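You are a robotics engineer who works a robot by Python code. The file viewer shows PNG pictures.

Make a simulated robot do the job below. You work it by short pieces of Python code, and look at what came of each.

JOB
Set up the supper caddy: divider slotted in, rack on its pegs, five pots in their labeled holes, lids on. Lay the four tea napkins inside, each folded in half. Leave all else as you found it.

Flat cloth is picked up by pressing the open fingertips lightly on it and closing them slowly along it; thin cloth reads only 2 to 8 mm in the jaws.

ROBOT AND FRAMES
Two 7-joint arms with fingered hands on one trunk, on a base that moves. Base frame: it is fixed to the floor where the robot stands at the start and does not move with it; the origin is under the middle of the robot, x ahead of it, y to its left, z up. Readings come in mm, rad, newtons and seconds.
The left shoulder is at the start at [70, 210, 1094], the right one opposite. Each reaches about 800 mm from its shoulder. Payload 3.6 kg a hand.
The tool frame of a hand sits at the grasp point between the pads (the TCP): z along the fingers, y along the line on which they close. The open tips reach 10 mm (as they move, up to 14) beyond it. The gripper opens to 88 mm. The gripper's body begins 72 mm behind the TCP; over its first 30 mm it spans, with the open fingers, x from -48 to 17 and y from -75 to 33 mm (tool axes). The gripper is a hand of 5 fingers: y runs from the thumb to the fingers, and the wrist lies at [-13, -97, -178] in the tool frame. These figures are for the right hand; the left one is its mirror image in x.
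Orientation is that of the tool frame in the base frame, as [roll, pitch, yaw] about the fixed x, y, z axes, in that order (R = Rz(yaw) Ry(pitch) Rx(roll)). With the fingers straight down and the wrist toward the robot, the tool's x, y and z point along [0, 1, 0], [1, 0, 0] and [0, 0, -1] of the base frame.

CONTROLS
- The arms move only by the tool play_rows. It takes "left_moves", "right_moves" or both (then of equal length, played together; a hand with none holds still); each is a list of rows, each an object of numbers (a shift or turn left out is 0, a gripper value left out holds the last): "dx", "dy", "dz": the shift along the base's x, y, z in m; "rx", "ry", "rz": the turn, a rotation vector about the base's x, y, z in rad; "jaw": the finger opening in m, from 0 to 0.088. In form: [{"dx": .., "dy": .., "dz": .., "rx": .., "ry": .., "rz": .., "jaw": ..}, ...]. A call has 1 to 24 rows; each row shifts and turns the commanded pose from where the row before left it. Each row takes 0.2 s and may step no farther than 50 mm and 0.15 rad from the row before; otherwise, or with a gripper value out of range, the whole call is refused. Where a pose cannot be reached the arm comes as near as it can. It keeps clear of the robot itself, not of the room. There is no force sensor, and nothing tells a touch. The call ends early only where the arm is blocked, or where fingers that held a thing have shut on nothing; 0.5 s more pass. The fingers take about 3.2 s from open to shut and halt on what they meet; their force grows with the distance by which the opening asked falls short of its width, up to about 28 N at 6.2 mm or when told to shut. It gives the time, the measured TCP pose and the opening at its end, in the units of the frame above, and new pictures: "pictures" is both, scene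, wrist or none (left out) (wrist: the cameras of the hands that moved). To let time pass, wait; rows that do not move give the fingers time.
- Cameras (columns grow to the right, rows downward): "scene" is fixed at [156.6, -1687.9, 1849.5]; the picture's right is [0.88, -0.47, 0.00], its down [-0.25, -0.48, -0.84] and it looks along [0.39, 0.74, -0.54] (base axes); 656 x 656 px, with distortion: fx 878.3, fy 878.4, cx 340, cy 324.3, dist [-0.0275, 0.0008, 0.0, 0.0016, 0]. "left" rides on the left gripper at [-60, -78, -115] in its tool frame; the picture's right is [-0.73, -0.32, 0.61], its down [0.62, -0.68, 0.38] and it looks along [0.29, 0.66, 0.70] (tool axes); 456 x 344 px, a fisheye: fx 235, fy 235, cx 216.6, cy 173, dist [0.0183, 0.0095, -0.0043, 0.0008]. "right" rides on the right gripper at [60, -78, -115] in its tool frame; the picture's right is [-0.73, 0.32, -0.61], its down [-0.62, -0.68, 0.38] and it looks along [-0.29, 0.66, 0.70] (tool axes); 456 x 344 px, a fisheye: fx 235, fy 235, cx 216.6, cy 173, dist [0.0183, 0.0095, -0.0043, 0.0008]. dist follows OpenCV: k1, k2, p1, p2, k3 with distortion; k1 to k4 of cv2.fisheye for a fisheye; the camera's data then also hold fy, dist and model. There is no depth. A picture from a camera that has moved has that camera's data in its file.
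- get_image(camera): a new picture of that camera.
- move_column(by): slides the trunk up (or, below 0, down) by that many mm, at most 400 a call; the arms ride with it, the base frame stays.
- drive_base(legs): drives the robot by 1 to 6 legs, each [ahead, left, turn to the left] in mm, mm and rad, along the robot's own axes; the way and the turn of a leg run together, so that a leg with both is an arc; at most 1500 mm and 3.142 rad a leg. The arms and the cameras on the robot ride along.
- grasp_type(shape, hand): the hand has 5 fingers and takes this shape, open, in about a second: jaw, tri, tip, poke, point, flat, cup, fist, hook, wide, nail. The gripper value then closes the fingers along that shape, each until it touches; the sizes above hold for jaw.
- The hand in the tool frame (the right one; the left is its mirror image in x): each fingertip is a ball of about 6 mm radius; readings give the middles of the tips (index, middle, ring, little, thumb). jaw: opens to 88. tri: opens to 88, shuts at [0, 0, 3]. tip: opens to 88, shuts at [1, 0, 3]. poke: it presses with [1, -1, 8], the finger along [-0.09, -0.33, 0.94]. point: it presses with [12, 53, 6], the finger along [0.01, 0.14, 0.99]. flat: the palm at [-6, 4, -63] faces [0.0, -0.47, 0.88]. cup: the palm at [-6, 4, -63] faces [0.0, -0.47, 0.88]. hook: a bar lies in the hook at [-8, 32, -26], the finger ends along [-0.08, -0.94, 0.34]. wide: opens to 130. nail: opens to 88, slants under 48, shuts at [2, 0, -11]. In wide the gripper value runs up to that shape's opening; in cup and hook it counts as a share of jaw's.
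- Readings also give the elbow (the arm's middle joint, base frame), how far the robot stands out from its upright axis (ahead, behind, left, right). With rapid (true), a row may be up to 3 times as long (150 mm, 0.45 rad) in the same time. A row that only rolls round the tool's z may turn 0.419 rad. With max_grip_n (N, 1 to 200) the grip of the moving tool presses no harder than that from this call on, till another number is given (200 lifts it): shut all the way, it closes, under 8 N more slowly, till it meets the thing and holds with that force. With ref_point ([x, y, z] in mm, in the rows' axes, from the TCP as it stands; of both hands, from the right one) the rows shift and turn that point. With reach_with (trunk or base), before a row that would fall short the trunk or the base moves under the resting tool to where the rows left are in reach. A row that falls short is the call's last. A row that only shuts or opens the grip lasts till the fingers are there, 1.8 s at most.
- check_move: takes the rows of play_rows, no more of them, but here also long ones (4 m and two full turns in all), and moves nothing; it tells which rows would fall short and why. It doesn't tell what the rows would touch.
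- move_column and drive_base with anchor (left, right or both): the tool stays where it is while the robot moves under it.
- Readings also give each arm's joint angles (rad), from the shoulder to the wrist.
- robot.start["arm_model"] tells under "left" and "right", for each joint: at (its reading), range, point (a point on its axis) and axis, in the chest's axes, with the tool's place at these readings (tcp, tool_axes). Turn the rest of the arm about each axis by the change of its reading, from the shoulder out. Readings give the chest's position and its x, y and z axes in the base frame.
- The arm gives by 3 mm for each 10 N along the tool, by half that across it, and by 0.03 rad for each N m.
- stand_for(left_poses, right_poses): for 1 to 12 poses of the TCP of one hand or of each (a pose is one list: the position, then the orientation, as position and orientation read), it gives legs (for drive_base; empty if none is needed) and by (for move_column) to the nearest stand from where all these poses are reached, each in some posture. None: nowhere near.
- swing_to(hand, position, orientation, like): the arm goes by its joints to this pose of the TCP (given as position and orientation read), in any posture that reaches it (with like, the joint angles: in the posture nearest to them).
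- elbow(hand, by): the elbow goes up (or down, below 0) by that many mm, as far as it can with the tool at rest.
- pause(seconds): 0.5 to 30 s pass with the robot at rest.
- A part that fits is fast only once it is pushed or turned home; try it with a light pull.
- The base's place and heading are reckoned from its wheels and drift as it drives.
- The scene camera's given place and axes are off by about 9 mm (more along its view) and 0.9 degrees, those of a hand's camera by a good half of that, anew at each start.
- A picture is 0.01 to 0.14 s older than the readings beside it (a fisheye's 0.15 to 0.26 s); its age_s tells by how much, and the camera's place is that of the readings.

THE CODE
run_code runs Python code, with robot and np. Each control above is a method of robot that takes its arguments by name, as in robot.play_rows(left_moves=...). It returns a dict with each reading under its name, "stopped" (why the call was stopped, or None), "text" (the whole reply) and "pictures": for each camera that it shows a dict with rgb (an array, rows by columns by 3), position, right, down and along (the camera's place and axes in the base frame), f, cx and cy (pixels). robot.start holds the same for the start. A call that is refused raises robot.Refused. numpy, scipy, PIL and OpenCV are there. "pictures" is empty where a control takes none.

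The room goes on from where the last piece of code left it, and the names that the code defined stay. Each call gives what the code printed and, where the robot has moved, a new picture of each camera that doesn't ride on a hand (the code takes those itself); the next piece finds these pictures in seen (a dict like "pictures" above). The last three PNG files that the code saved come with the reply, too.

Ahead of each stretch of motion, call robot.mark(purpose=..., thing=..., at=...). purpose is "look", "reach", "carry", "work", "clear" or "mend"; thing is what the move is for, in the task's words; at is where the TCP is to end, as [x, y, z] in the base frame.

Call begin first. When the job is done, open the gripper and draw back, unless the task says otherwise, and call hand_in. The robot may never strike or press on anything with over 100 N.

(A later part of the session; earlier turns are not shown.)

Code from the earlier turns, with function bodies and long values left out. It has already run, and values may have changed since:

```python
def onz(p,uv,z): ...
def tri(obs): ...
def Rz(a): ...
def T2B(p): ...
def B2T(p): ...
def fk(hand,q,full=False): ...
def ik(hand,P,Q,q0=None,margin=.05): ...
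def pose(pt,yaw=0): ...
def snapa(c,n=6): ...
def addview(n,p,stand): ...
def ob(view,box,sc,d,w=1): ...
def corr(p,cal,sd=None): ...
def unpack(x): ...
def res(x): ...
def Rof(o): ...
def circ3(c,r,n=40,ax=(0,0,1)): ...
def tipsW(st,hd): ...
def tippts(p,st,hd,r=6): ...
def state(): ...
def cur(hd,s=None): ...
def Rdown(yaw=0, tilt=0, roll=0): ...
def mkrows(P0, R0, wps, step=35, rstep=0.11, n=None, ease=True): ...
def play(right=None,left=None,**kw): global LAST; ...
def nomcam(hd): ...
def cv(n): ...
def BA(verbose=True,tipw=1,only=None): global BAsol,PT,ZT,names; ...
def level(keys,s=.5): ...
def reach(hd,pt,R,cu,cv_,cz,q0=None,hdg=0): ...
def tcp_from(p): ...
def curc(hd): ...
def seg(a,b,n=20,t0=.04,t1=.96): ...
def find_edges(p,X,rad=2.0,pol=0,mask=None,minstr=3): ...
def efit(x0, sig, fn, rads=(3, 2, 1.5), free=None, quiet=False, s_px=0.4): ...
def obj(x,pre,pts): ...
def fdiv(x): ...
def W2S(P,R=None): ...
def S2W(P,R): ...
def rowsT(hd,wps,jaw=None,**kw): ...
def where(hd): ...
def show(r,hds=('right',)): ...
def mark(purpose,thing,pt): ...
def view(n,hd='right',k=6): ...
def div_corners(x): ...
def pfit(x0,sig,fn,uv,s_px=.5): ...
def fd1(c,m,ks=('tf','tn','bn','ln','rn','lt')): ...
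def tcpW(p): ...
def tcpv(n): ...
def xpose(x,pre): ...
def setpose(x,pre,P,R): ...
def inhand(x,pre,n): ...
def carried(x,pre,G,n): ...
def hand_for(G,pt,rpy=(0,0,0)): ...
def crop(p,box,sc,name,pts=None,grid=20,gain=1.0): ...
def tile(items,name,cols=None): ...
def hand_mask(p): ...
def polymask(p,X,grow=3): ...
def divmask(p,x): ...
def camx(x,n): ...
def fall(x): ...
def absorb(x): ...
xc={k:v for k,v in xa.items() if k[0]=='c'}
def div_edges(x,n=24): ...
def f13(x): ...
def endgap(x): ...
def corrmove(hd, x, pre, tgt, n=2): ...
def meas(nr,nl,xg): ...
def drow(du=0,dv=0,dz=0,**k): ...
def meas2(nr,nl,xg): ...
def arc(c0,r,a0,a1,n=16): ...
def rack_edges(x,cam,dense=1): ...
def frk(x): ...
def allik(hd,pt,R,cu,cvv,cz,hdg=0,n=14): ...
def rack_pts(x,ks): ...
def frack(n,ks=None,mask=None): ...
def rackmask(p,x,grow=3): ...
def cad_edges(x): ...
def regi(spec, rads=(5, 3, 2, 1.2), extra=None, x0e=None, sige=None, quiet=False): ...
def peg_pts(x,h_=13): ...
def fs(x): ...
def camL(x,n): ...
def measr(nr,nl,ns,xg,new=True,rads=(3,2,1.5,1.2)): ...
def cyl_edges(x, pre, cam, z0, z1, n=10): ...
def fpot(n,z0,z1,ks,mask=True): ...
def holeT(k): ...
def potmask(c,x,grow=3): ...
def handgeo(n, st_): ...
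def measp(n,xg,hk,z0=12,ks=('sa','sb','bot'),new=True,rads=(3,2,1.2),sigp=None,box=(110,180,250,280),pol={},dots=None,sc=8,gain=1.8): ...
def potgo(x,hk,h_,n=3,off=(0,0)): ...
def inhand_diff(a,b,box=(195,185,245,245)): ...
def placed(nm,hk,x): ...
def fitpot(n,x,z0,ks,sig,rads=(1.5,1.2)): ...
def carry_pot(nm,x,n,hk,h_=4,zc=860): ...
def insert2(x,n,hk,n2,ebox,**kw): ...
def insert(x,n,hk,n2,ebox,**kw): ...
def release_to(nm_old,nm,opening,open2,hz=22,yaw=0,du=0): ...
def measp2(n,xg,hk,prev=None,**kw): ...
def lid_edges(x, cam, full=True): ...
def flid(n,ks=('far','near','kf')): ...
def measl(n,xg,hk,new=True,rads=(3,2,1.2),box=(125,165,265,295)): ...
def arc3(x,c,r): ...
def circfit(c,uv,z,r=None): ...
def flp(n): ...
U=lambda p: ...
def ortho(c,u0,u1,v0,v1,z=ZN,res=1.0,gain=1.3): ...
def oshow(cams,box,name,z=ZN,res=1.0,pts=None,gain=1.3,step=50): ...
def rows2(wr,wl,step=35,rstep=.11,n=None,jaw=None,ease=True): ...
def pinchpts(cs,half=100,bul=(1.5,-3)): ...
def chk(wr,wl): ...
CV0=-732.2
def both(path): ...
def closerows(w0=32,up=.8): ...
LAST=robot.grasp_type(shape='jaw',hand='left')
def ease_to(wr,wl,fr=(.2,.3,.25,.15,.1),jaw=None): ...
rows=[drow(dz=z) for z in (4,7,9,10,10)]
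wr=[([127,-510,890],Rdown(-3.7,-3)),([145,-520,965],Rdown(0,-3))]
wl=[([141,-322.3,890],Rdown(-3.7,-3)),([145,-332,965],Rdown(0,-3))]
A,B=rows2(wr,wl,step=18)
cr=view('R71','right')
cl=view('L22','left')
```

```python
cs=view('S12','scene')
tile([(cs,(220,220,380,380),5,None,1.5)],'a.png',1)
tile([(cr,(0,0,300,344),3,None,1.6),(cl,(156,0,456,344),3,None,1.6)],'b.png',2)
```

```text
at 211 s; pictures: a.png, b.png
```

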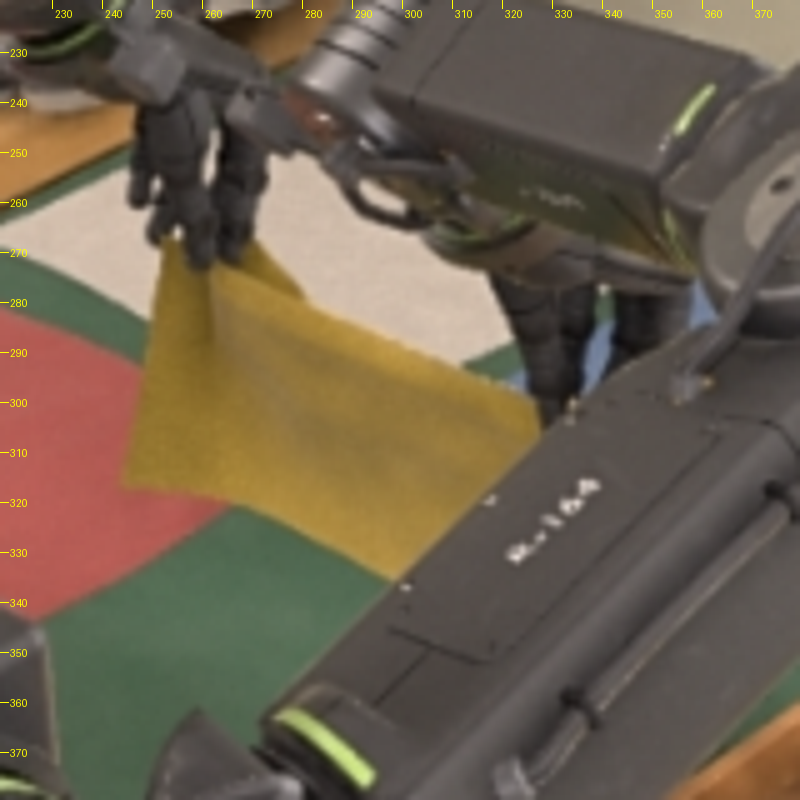

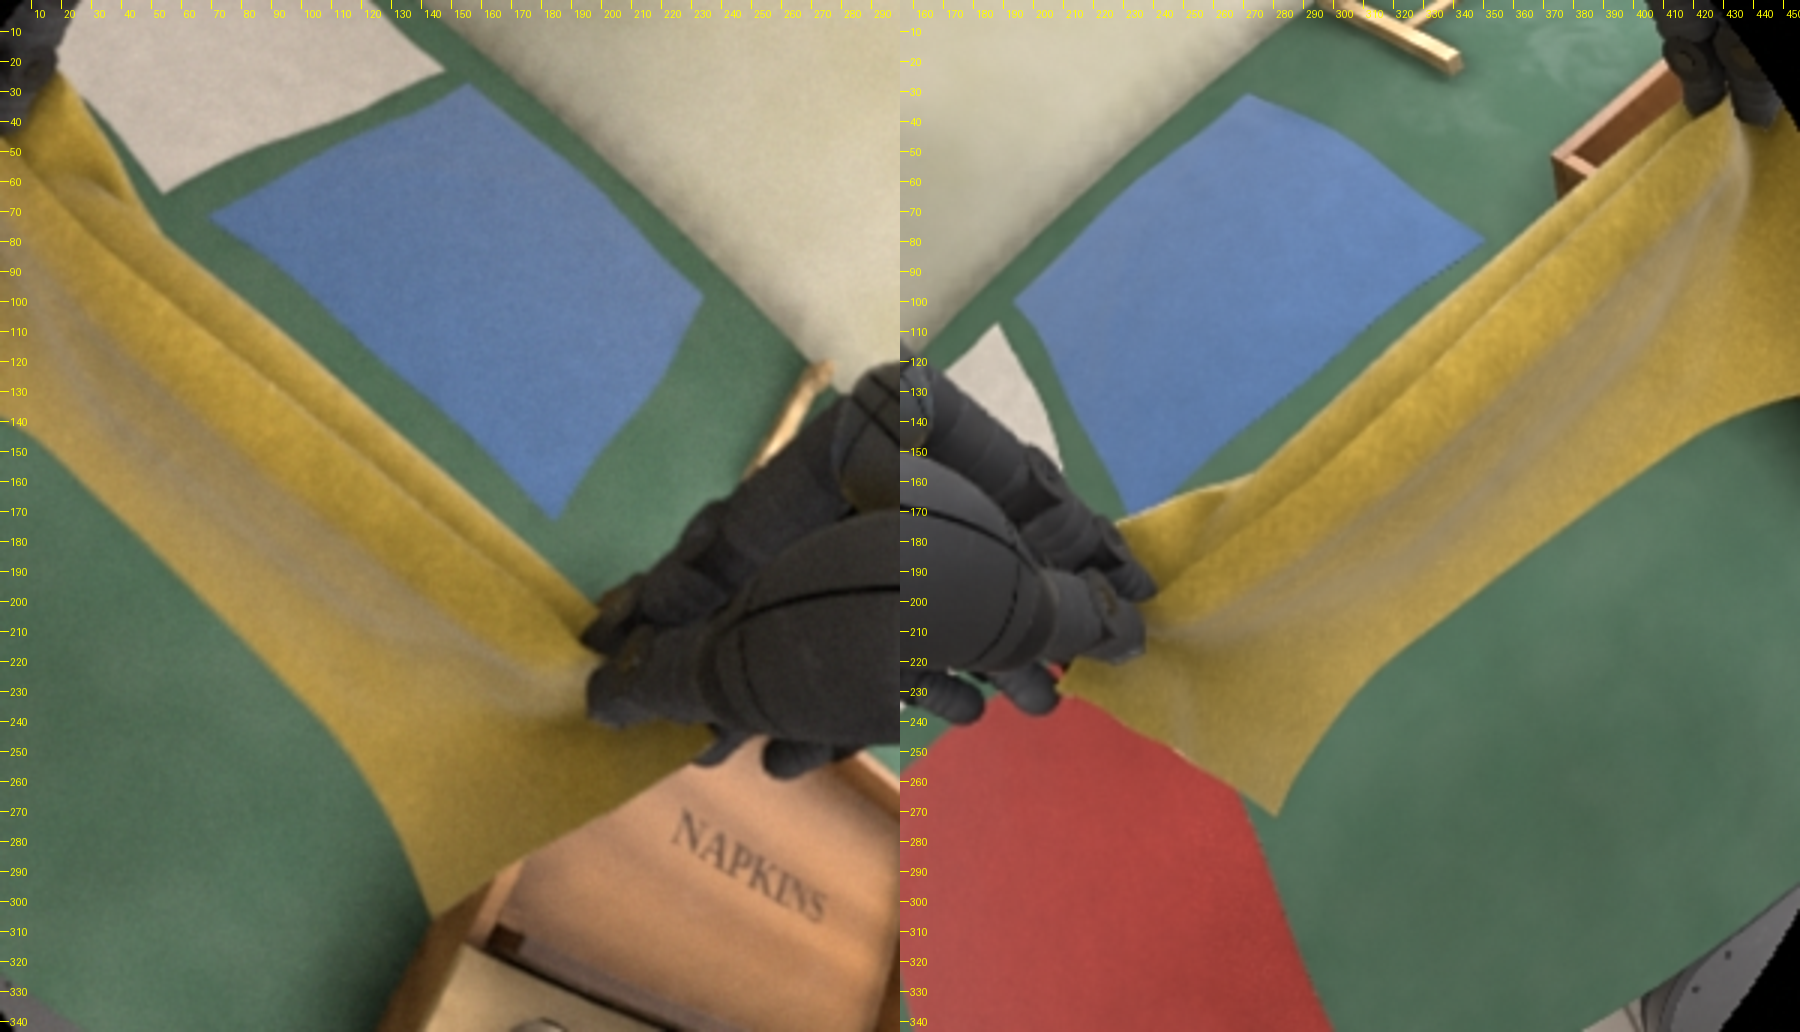

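```python
X,e=tri([(cs,(243.5,317)),(cl,(281,271))]);print(X.round(1),e)
print(cs['position'],cl['position'],cr['position'])
# lower edge of near flap: scene pts vs. left-cam curve
Lc=np.array([(281,271),(290,252),(301,236),(316,221),(335,207),(360,190),(390,168),(420,147),(440,136),(455,132)],float)
Rc=np.array([(143.5,305),(136,283),(126,262),(113,245),(95,227),(70,203),(40,174),(20,154),(2,140)],float)
def dense(C,n=200):
    t=np.r_[0,np.cumsum(np.linalg.norm(np.diff(C,axis=0),axis=1))];s=np.linspace(0,t[-1],n);return np.c_[np.interp(s,t,C[:,0]),np.interp(s,t,C[:,1])]
for uv in [(243.5,317),(255,318.5),(266,321),(280,327),(296,335)]:
    b=min((tri([(cs,uv),(cl,tuple(q))]) for q in dense(Lc)),key=lambda x:sum(x[1]));print(uv,b[0].round(1),b[1])
# right corner along its ray
for z in (860,850,840,830): print(z,onz(cr,(143.5,305),z).round(1))
# side edges at top
print(tri([(cs,(252,267)),(cl,(208,229))]))
```

```text
[ 676.1 -255.5  855.3] [0.2, 0.2]
[  162.7 -1676.9  1845. ] [ 666.9 -340.4 1080.8] [ 705.6 -413.2 1076. ]
(243.5, 317) [ 676.1 -255.5  855.3] [0.2, 0.2]
(255, 318.5) [ 695.7 -268.8  853.5] [0.1, 0.1]
(266, 321) [ 711.8 -287.6  853.6] [0.1, 0.1]
(280, 327) [ 727.3 -323.   855.3] [0.0, 0.0]
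(296, 335) [ 740.9 -370.8  860.8] [0.1, 0.1]
860 [ 744.1 -486.2  860. ]
850 [ 745.9 -489.6  850. ]
840 [ 747.7 -493.   840. ]
830 [ 749.5 -496.4  830. ]
(array([ 703. , -251.4,  964.1]), [0.2, 0.2])
at 211 s; pictures: none, as the robot has not moved
```

```python
for P in [(676.1,-255.5,855.3),(695.7,-268.8,853.5),(711.8,-287.6,853.6),(727.3,-323,855.3),(740.9,-370.8,860.8),(745.9,-489.6,850),(744.1,-486.2,860),(703,-251.4,964.1)]:
    print(B2T(np.array(P)).round(1))
```

```text
[ 113.8 -308.6  855.3]
[ 127.  -328.3  853.5]
[ 134.9 -351.7  853.6]
[ 136.  -390.4  855.3]
[ 130.7 -439.8  860.8]
[  90.8 -551.8  850. ]
[  90.4 -548.   860. ]
[ 140.3 -314.9  964.1]
at 211 s; pictures: none, as the robot has not moved
```

```python
poses=[(150,965,-3),(128,930,-3),(190,860,-8),(243,812,-12),(255,900,-8)]
def test(cu,cv_,cz,hdg=0):
    worst=0;out=[]
    for hd,dv in(('right',-94),('left',94)):
        q=None
        for u,z,t in poses:
            q,e=reach(hd,(u,-727+dv,z),Rdown(0,t),cu,cv_,cz,q,hdg);out.append(np.round(e,1))
        q=None
        for z in (960,789):
            q,e=reach(hd,(421,-416+dv*1.05,z),Rdown(0,0),cu,cv_,cz,q,hdg);out.append(np.round(e,1))
    return out
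print(B2T(S2W(np.array(LAST['chest position']),np.eye(3))[0]))
for cu,cv_ in [(-300,-565),(-285,-565),(-270,-565),(-285,-540)]:
    print(cu,cv_,[ (float(np.max(e)) if np.ndim(e) else float(e)) for e in test(cu,cv_,1091)])
```

```text
[-387.2 -562.3 1091.5]
-300 -565 [0.0, 0.0, 0.0, 0.0, 0.0, 7.3, 16.4, 0.0, 0.0, 0.0, 0.0, 0.0, 0.0, 0.0]
-285 -565 [0.0, 0.0, 0.0, 0.0, 0.0, 0.0, 5.8, 0.0, 0.0, 0.0, 0.0, 0.0, 0.0, 0.0]
-270 -565 [0.0, 0.5, 0.0, 0.0, 0.0, 0.0, 0.0, 0.0, 0.0, 0.0, 0.0, 0.0, 0.0, 0.0]
-285 -540 [0.0, 0.0, 0.0, 0.0, 0.0, 0.0, 0.0, 0.0, 0.0, 0.0, 0.0, 0.0, 0.0, 0.0]
at 211 s; pictures: none, as the robot has not moved
```

```python
def pair(path,vc,half=94):
    return [([p[0],vc-half,p[1]],Rdown(0,p[2])) for p in path],[([p[0],vc+half,p[1]],Rdown(0,p[2])) for p in path]
path=[(155,965,-3),(128,930,-3),(190,860,-7),(243,812,-10),(255,900,-8)]
chk(*pair(path,-727))
for hd,dv in(('right',-94),('left',94)):
    q=None
    for u,z,t in path:
        q,e=reach(hd,(u,-727+dv,z),Rdown(0,t),-387,-562,1091,q);print(hd,u,z,t,round(e,1),q.round(2))
```

```text
every row is in reach
right 155 965 -3 0.0 [ 2.   1.  -2.   1.9 -1.8  1.1 -2.2]
right 128 930 -3 0.0 [ 2.   1.1 -2.   2.  -1.9  1.1 -2.1]
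right 190 860 -7 0.0 [ 1.8  0.9 -2.   1.7 -1.9  0.9 -2.2]
right 243 812 -10 0.0 [ 1.6  0.7 -2.   1.3 -1.7  0.8 -2.4]
right 255 900 -8 0.0 [ 1.8  0.7 -1.9  1.3 -1.7  1.  -2.5]
left 155 965 -3 0.0 [ 1.9  0.1 -1.9  1.5  1.4 -1.2  1.5]
left 128 930 -3 0.0 [ 1.9  0.1 -1.9  1.6  1.3 -1.2  1.6]
left 190 860 -7 0.0 [ 1.7  0.  -2.   1.3  1.3 -1.1  1.4]
left 243 812 -10 0.0 [ 1.6 -0.1 -1.9  0.8  1.4 -1.   1.1]
left 255 900 -8 0.0 [ 1.7 -0.1 -1.9  0.8  1.4 -1.1  1. ]
at 211 s; pictures: scene
```

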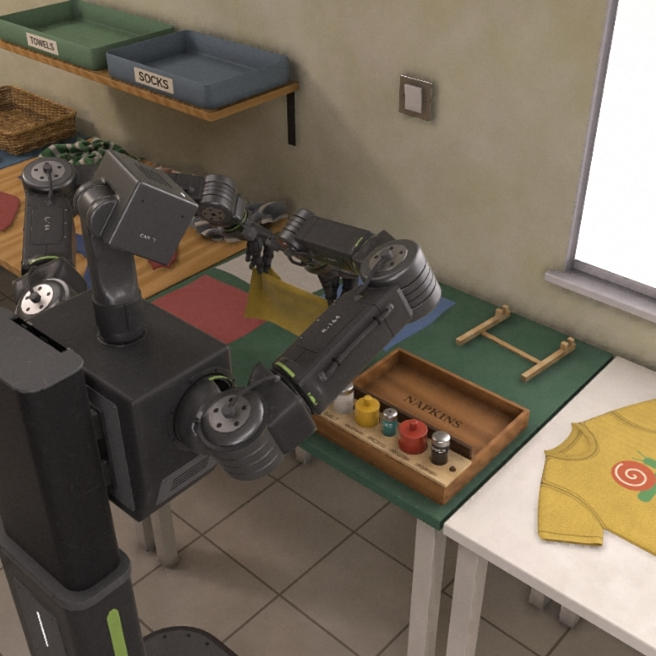

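```python
mark('carry','yellow tea napkin',[243,-821,812])
wr=[([165,-620,970],Rdown(0,-3)),([165,-821,962],Rdown(0,-3))]
wl=[([165,-432,970],Rdown(0,-3)),([165,-633,962],Rdown(0,-3))]
A,B=rows2(wr,wl,step=28);print(len(A))
play(right=A,left=B)
cr=view('R72','right');cl=view('L23','left');cs=view('S13','scene')
tile([(cr,(0,0,456,344),1.8,None,1.3),(cl,(0,0,456,344),1.8,None,1.3)],'a.png',2)
tile([(cs,(300,280,560,520),4,None,1.4)],'b.png',1)
```

```text
12
right T [ 165.1 -822.   961.5] rpy [-0.21, 3.31, -0.02] w 0.0 stop None t 214.5 chest 1091.5
left T [ 164.9 -632.9  961.5] rpy [0.2, 2.77, -0.25] w 0.0 stop None t 214.5 chest 1091.5
at 214 s; pictures: scene, a.png, b.png
```

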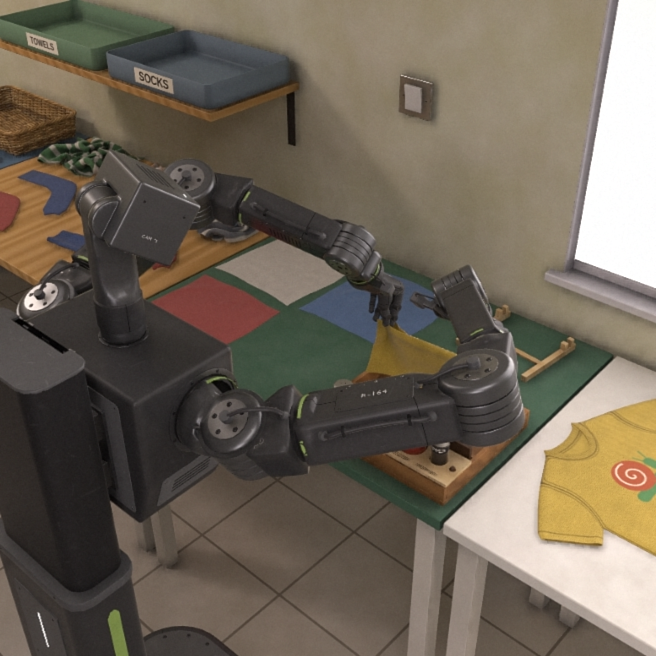

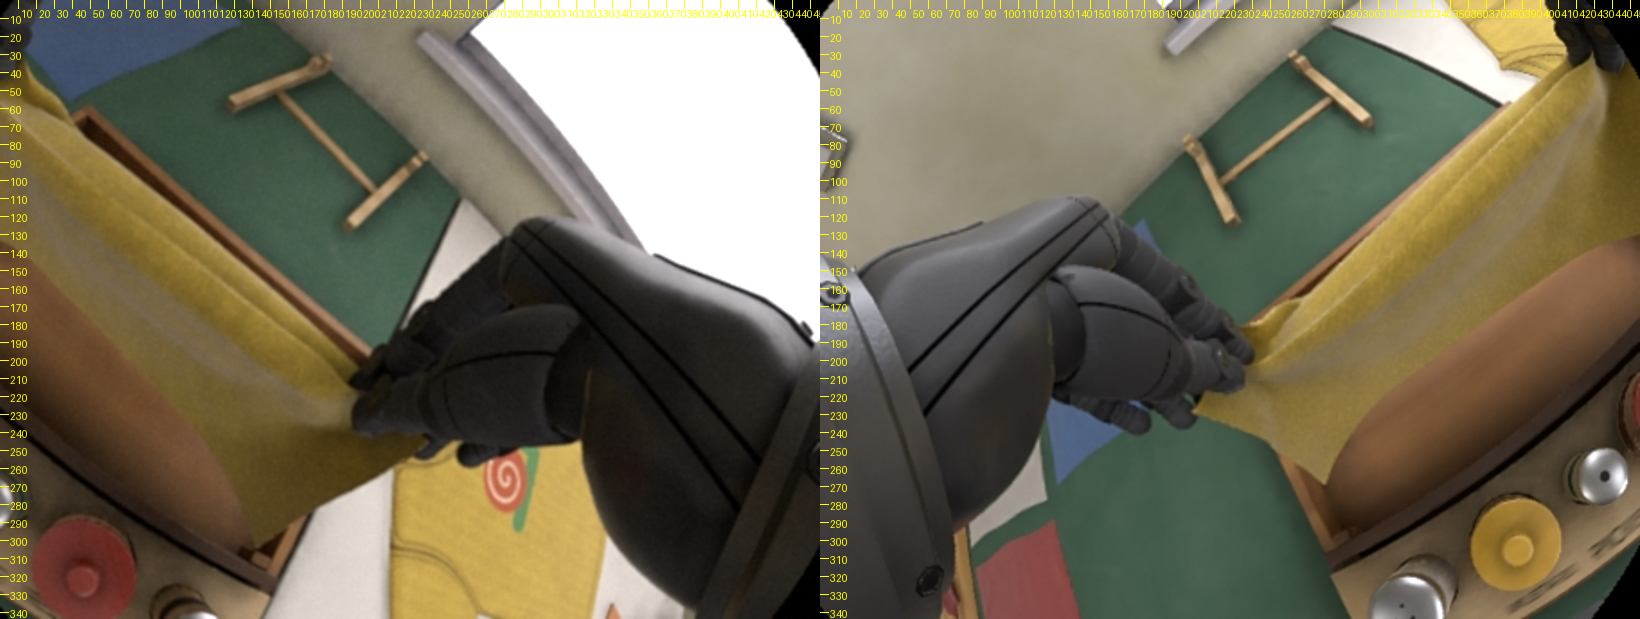

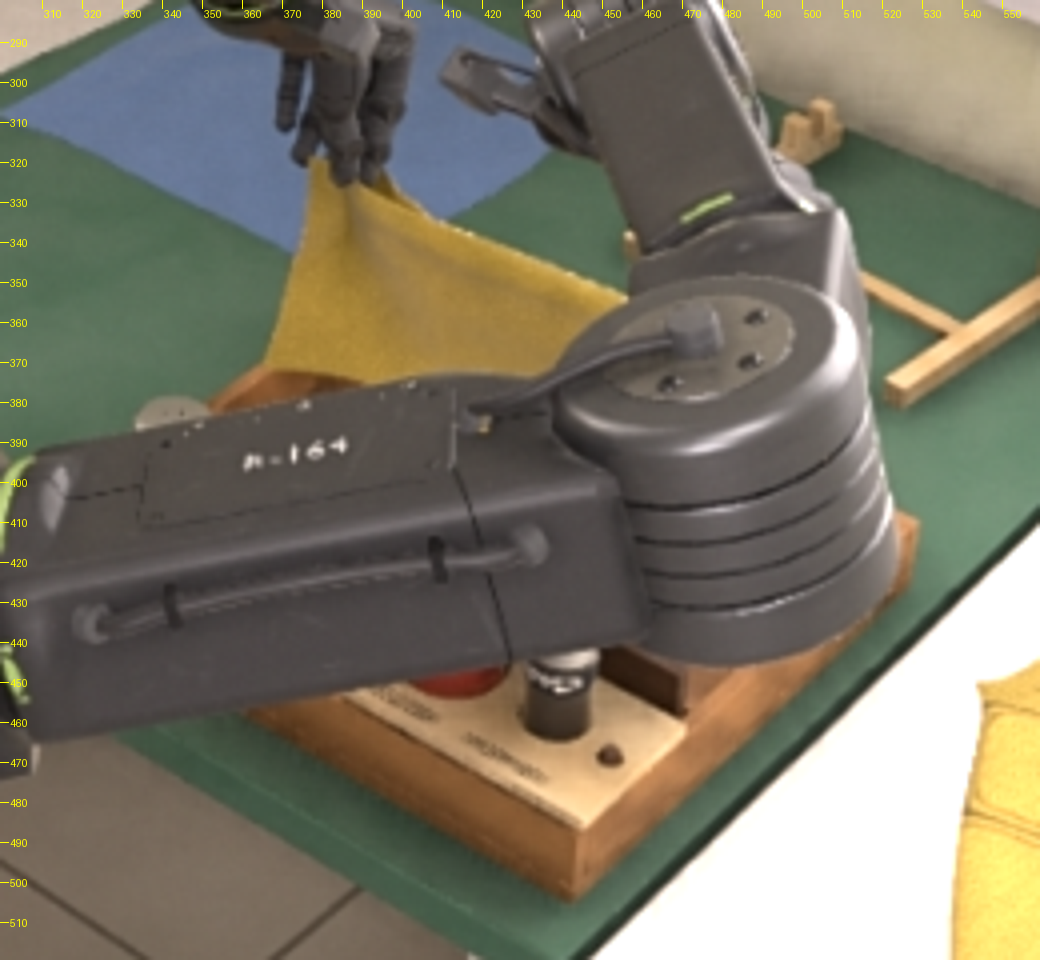

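```python
A,B=rows2(*pair([(160,940,-3),(128,918,-3)],-727),step=14);print(len(A))
play(right=A,left=B)
cr=view('R73','right');cl=view('L24','left');cs=view('S14','scene')
tile([(cr,(0,0,456,344),1.8,None,1.5),(cl,(0,0,456,344),1.8,None,1.5)],'a.png',2)
```

```text
6
right T [ 127.6 -820.8  918.4] rpy [0.22, 2.97, 0.0] w 0.0 stop None t 216.2 chest 1091.7
left T [ 128.2 -633.1  918. ] rpy [-0.07, 3.2, 0.27] w 0.0 stop None t 216.2 chest 1091.7
at 217 s; pictures: scene, a.png
```

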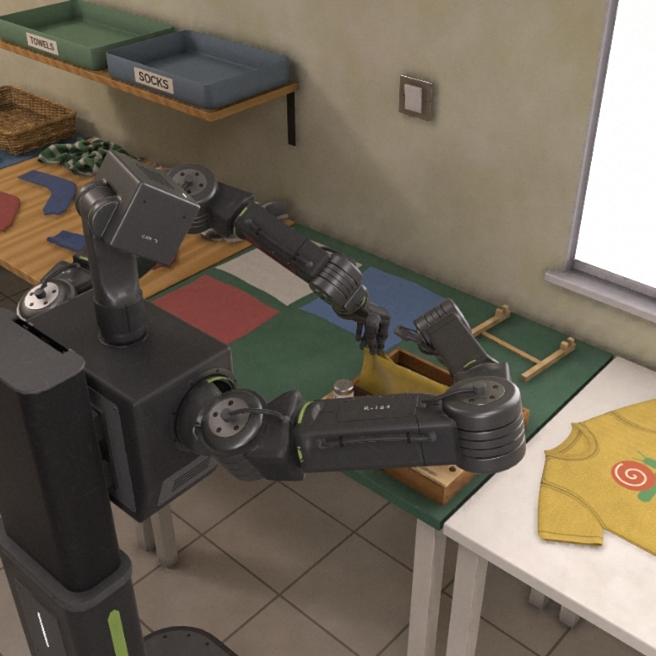

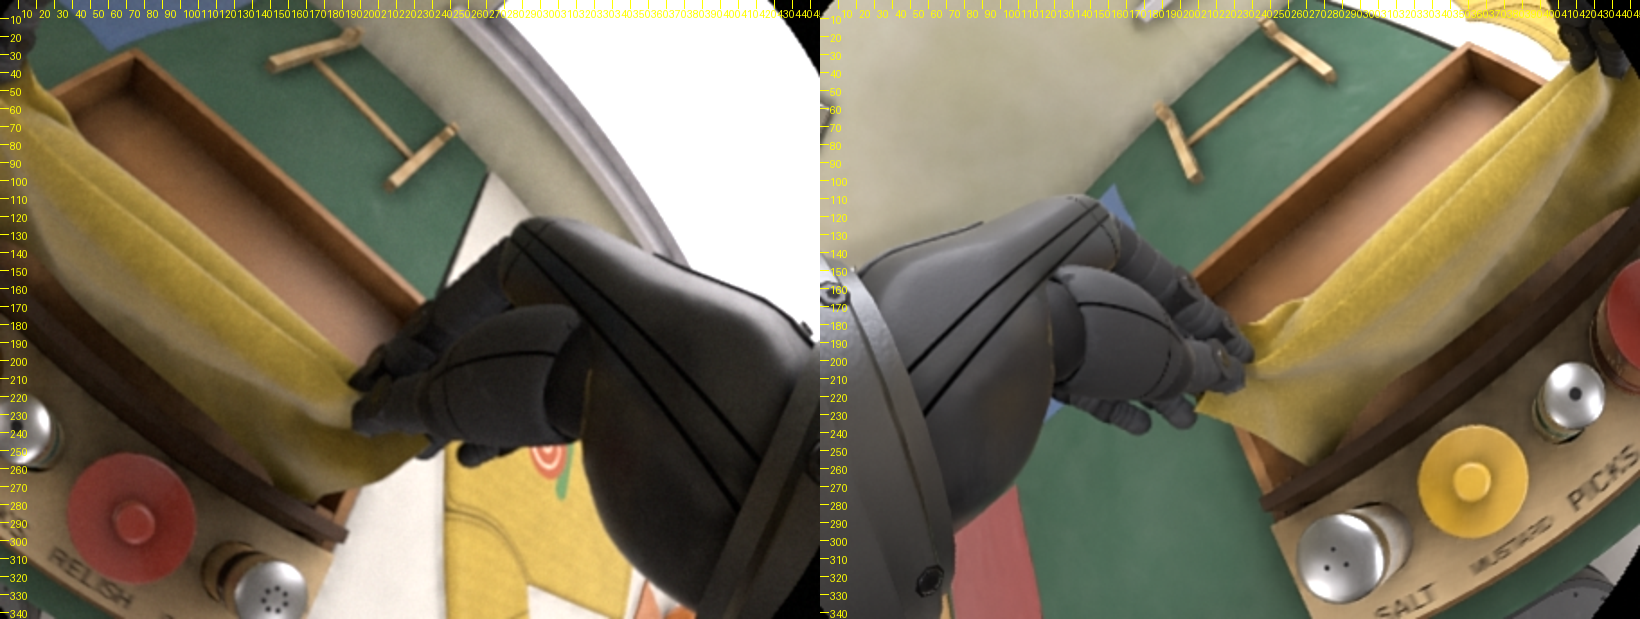

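```python
A,B=rows2(*pair([(136,905,-4),(168,881,-6),(203,850,-8),(229,823,-10),(240,811,-10)],-727),step=15);print(len(A))
play(right=A,left=B)
cr=view('R74','right');cl=view('L25','left');cs=view('S15','scene')
tile([(cr,(0,0,456,344),1.8,None,1.5),(cl,(0,0,456,344),1.8,None,1.5)],'a.png',2)
oshow([cr,cl],(60,320,-900,-560),'b.png',z=794,res=.5,gain=1.5)
```

```text
12
right T [ 239.8 -820.9  811.3] rpy [0.16, 9.55, 0.14] w 0.0 stop None t 219.7 chest 1091.1
left T [ 239.6 -632.9  811.7] rpy [-0.12, 9.91, -0.11] w 0.0 stop None t 219.7 chest 1091.1
at 220 s; pictures: scene, a.png, b.png
```

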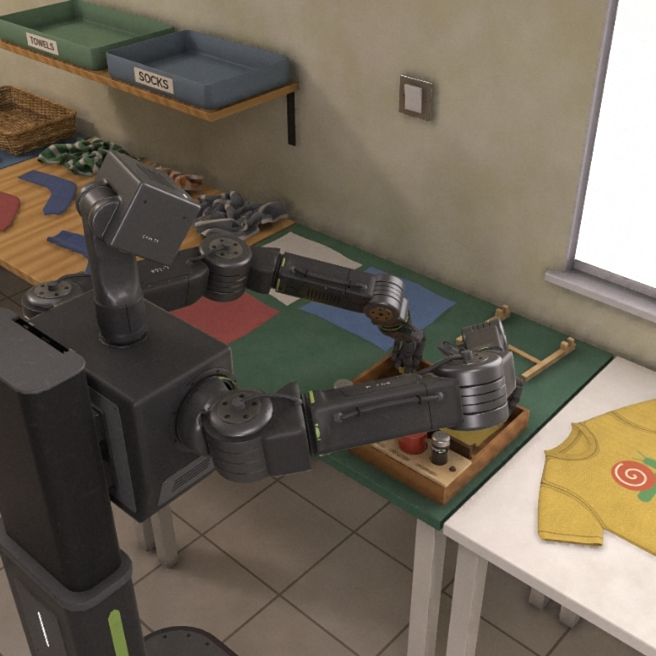

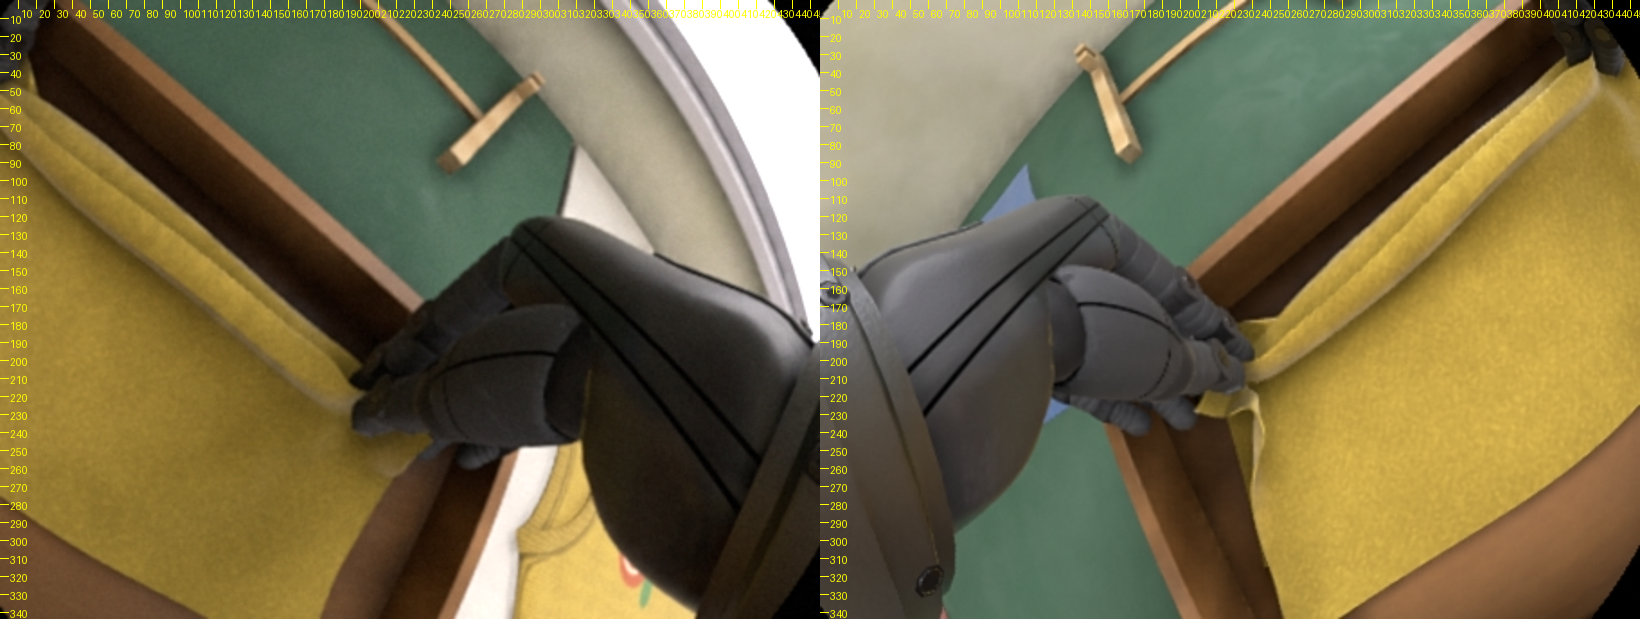

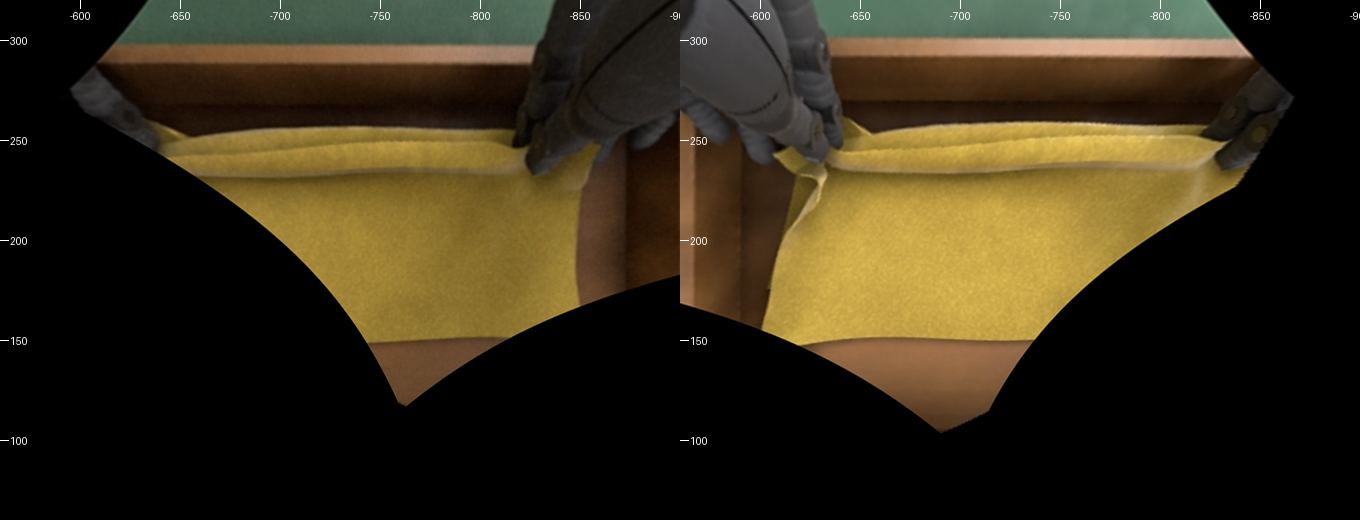

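```python
mark('clear','yellow tea napkin',[225,-821,930])
play(right=[{'jaw':0.02}],left=[{'jaw':0.02}])
cr0=view('R75','right');cl0=view('L26','left')
A,B=rows2(*pair([(242,835,-10),(232,930,-2)],-727),step=22);print(len(A))
A[3]['jaw']=B[3]['jaw']=0.07
play(right=A,left=B)
cr=view('R76','right');cl=view('L27','left');cs=view('S16','scene')
tile([(cr0,(0,0,456,344),1.8,None,1.5),(cl0,(0,0,456,344),1.8,None,1.5),(cr,(0,0,456,344),1.8,None,1.5),(cl,(0,0,456,344),1.8,None,1.5)],'a.png',2)
oshow([cr,cl],(60,320,-900,-560),'b.png',z=796,res=.5,gain=1.5)
```

```text
right T [ 236.7 -821.4  813.2] rpy [-0.24, 9.51, -0.2] w 22.1 stop None t 221.2 chest 1091.1
left T [ 237.2 -632.4  813.1] rpy [-0.08, 9.5, 0.09] w 20.8 stop None t 221.2 chest 1091.1
7
right T [ 235.5 -820.9  927.7] rpy [0.35, 2.51, -0.04] w 68.8 stop None t 223.2 chest 1092.0
left T [ 234.4 -633.3  927.9] rpy [0.12, 2.69, -0.0] w 70.7 stop None t 223.2 chest 1092.0
at 223 s; pictures: scene, a.png, b.png
```

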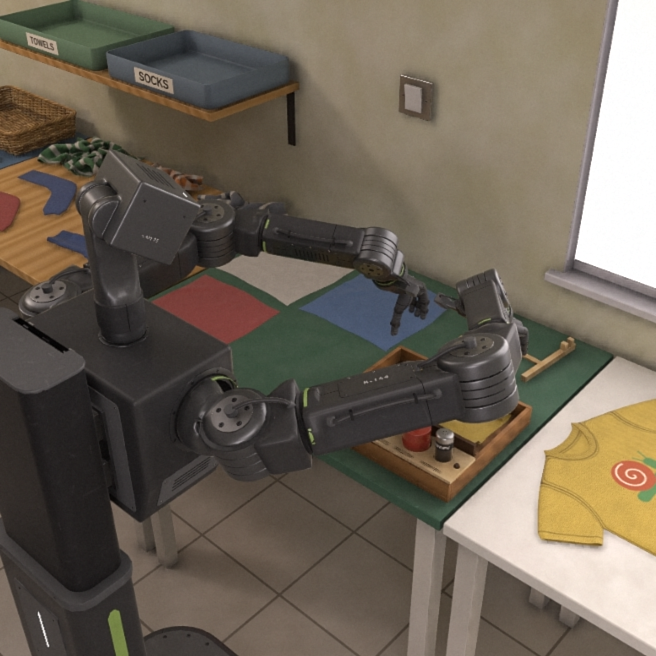

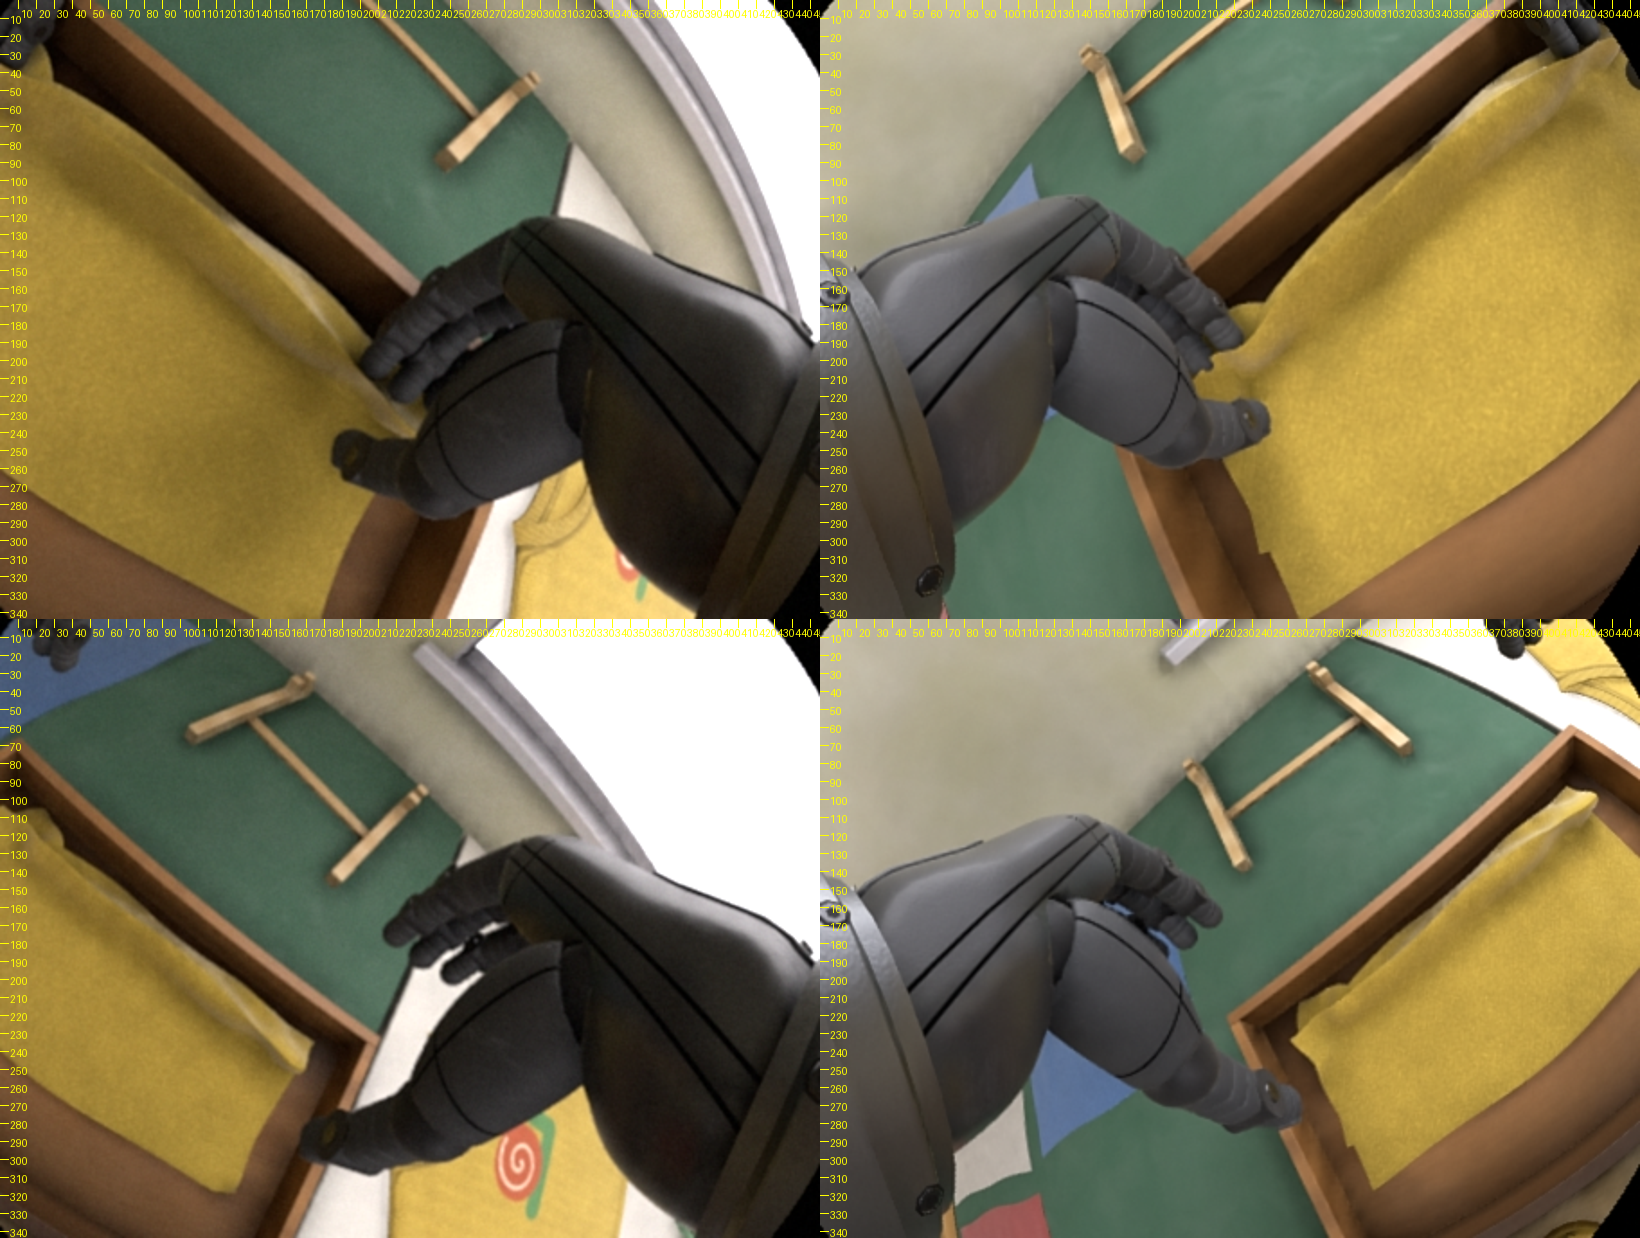

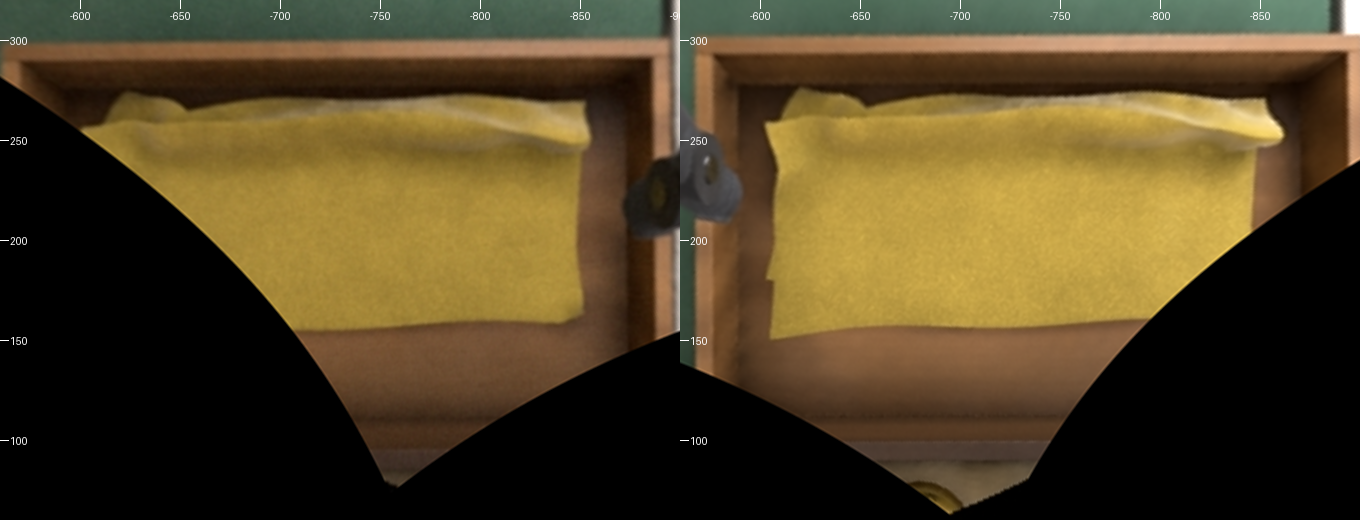

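```python
tile([(cr,(0,90,200,344),4,None,1.9),(cl,(240,70,456,344),4,None,1.6)],'a.png',2)
tile([(cv('S15'),(340,330,560,520),4,None,1.4),(cs,(340,330,560,520),4,None,1.4)],'b.png',2)
print(xc, CV0)
```

```text
{'cu': np.float64(144.54285104601422), 'cv': np.float64(-732.2622971813278), 'cz': np.float64(817.3518147599902), 'cyaw': np.float64(-0.21357883529757646), 'cL': np.float64(305.15925357484457), 'cW': np.float64(270.2247040994626), 'ct': np.float64(8.364116874654197), 'cg': np.float64(11.69966403543617), 'cs': np.float64(-46.29314412609491), 'csw': 9.3, 'crib': 6, 'cD': 28, 'czl': 0, 'pu': -95.3, 'pv': 139} -732.2
at 223 s; pictures: a.png, b.png
```

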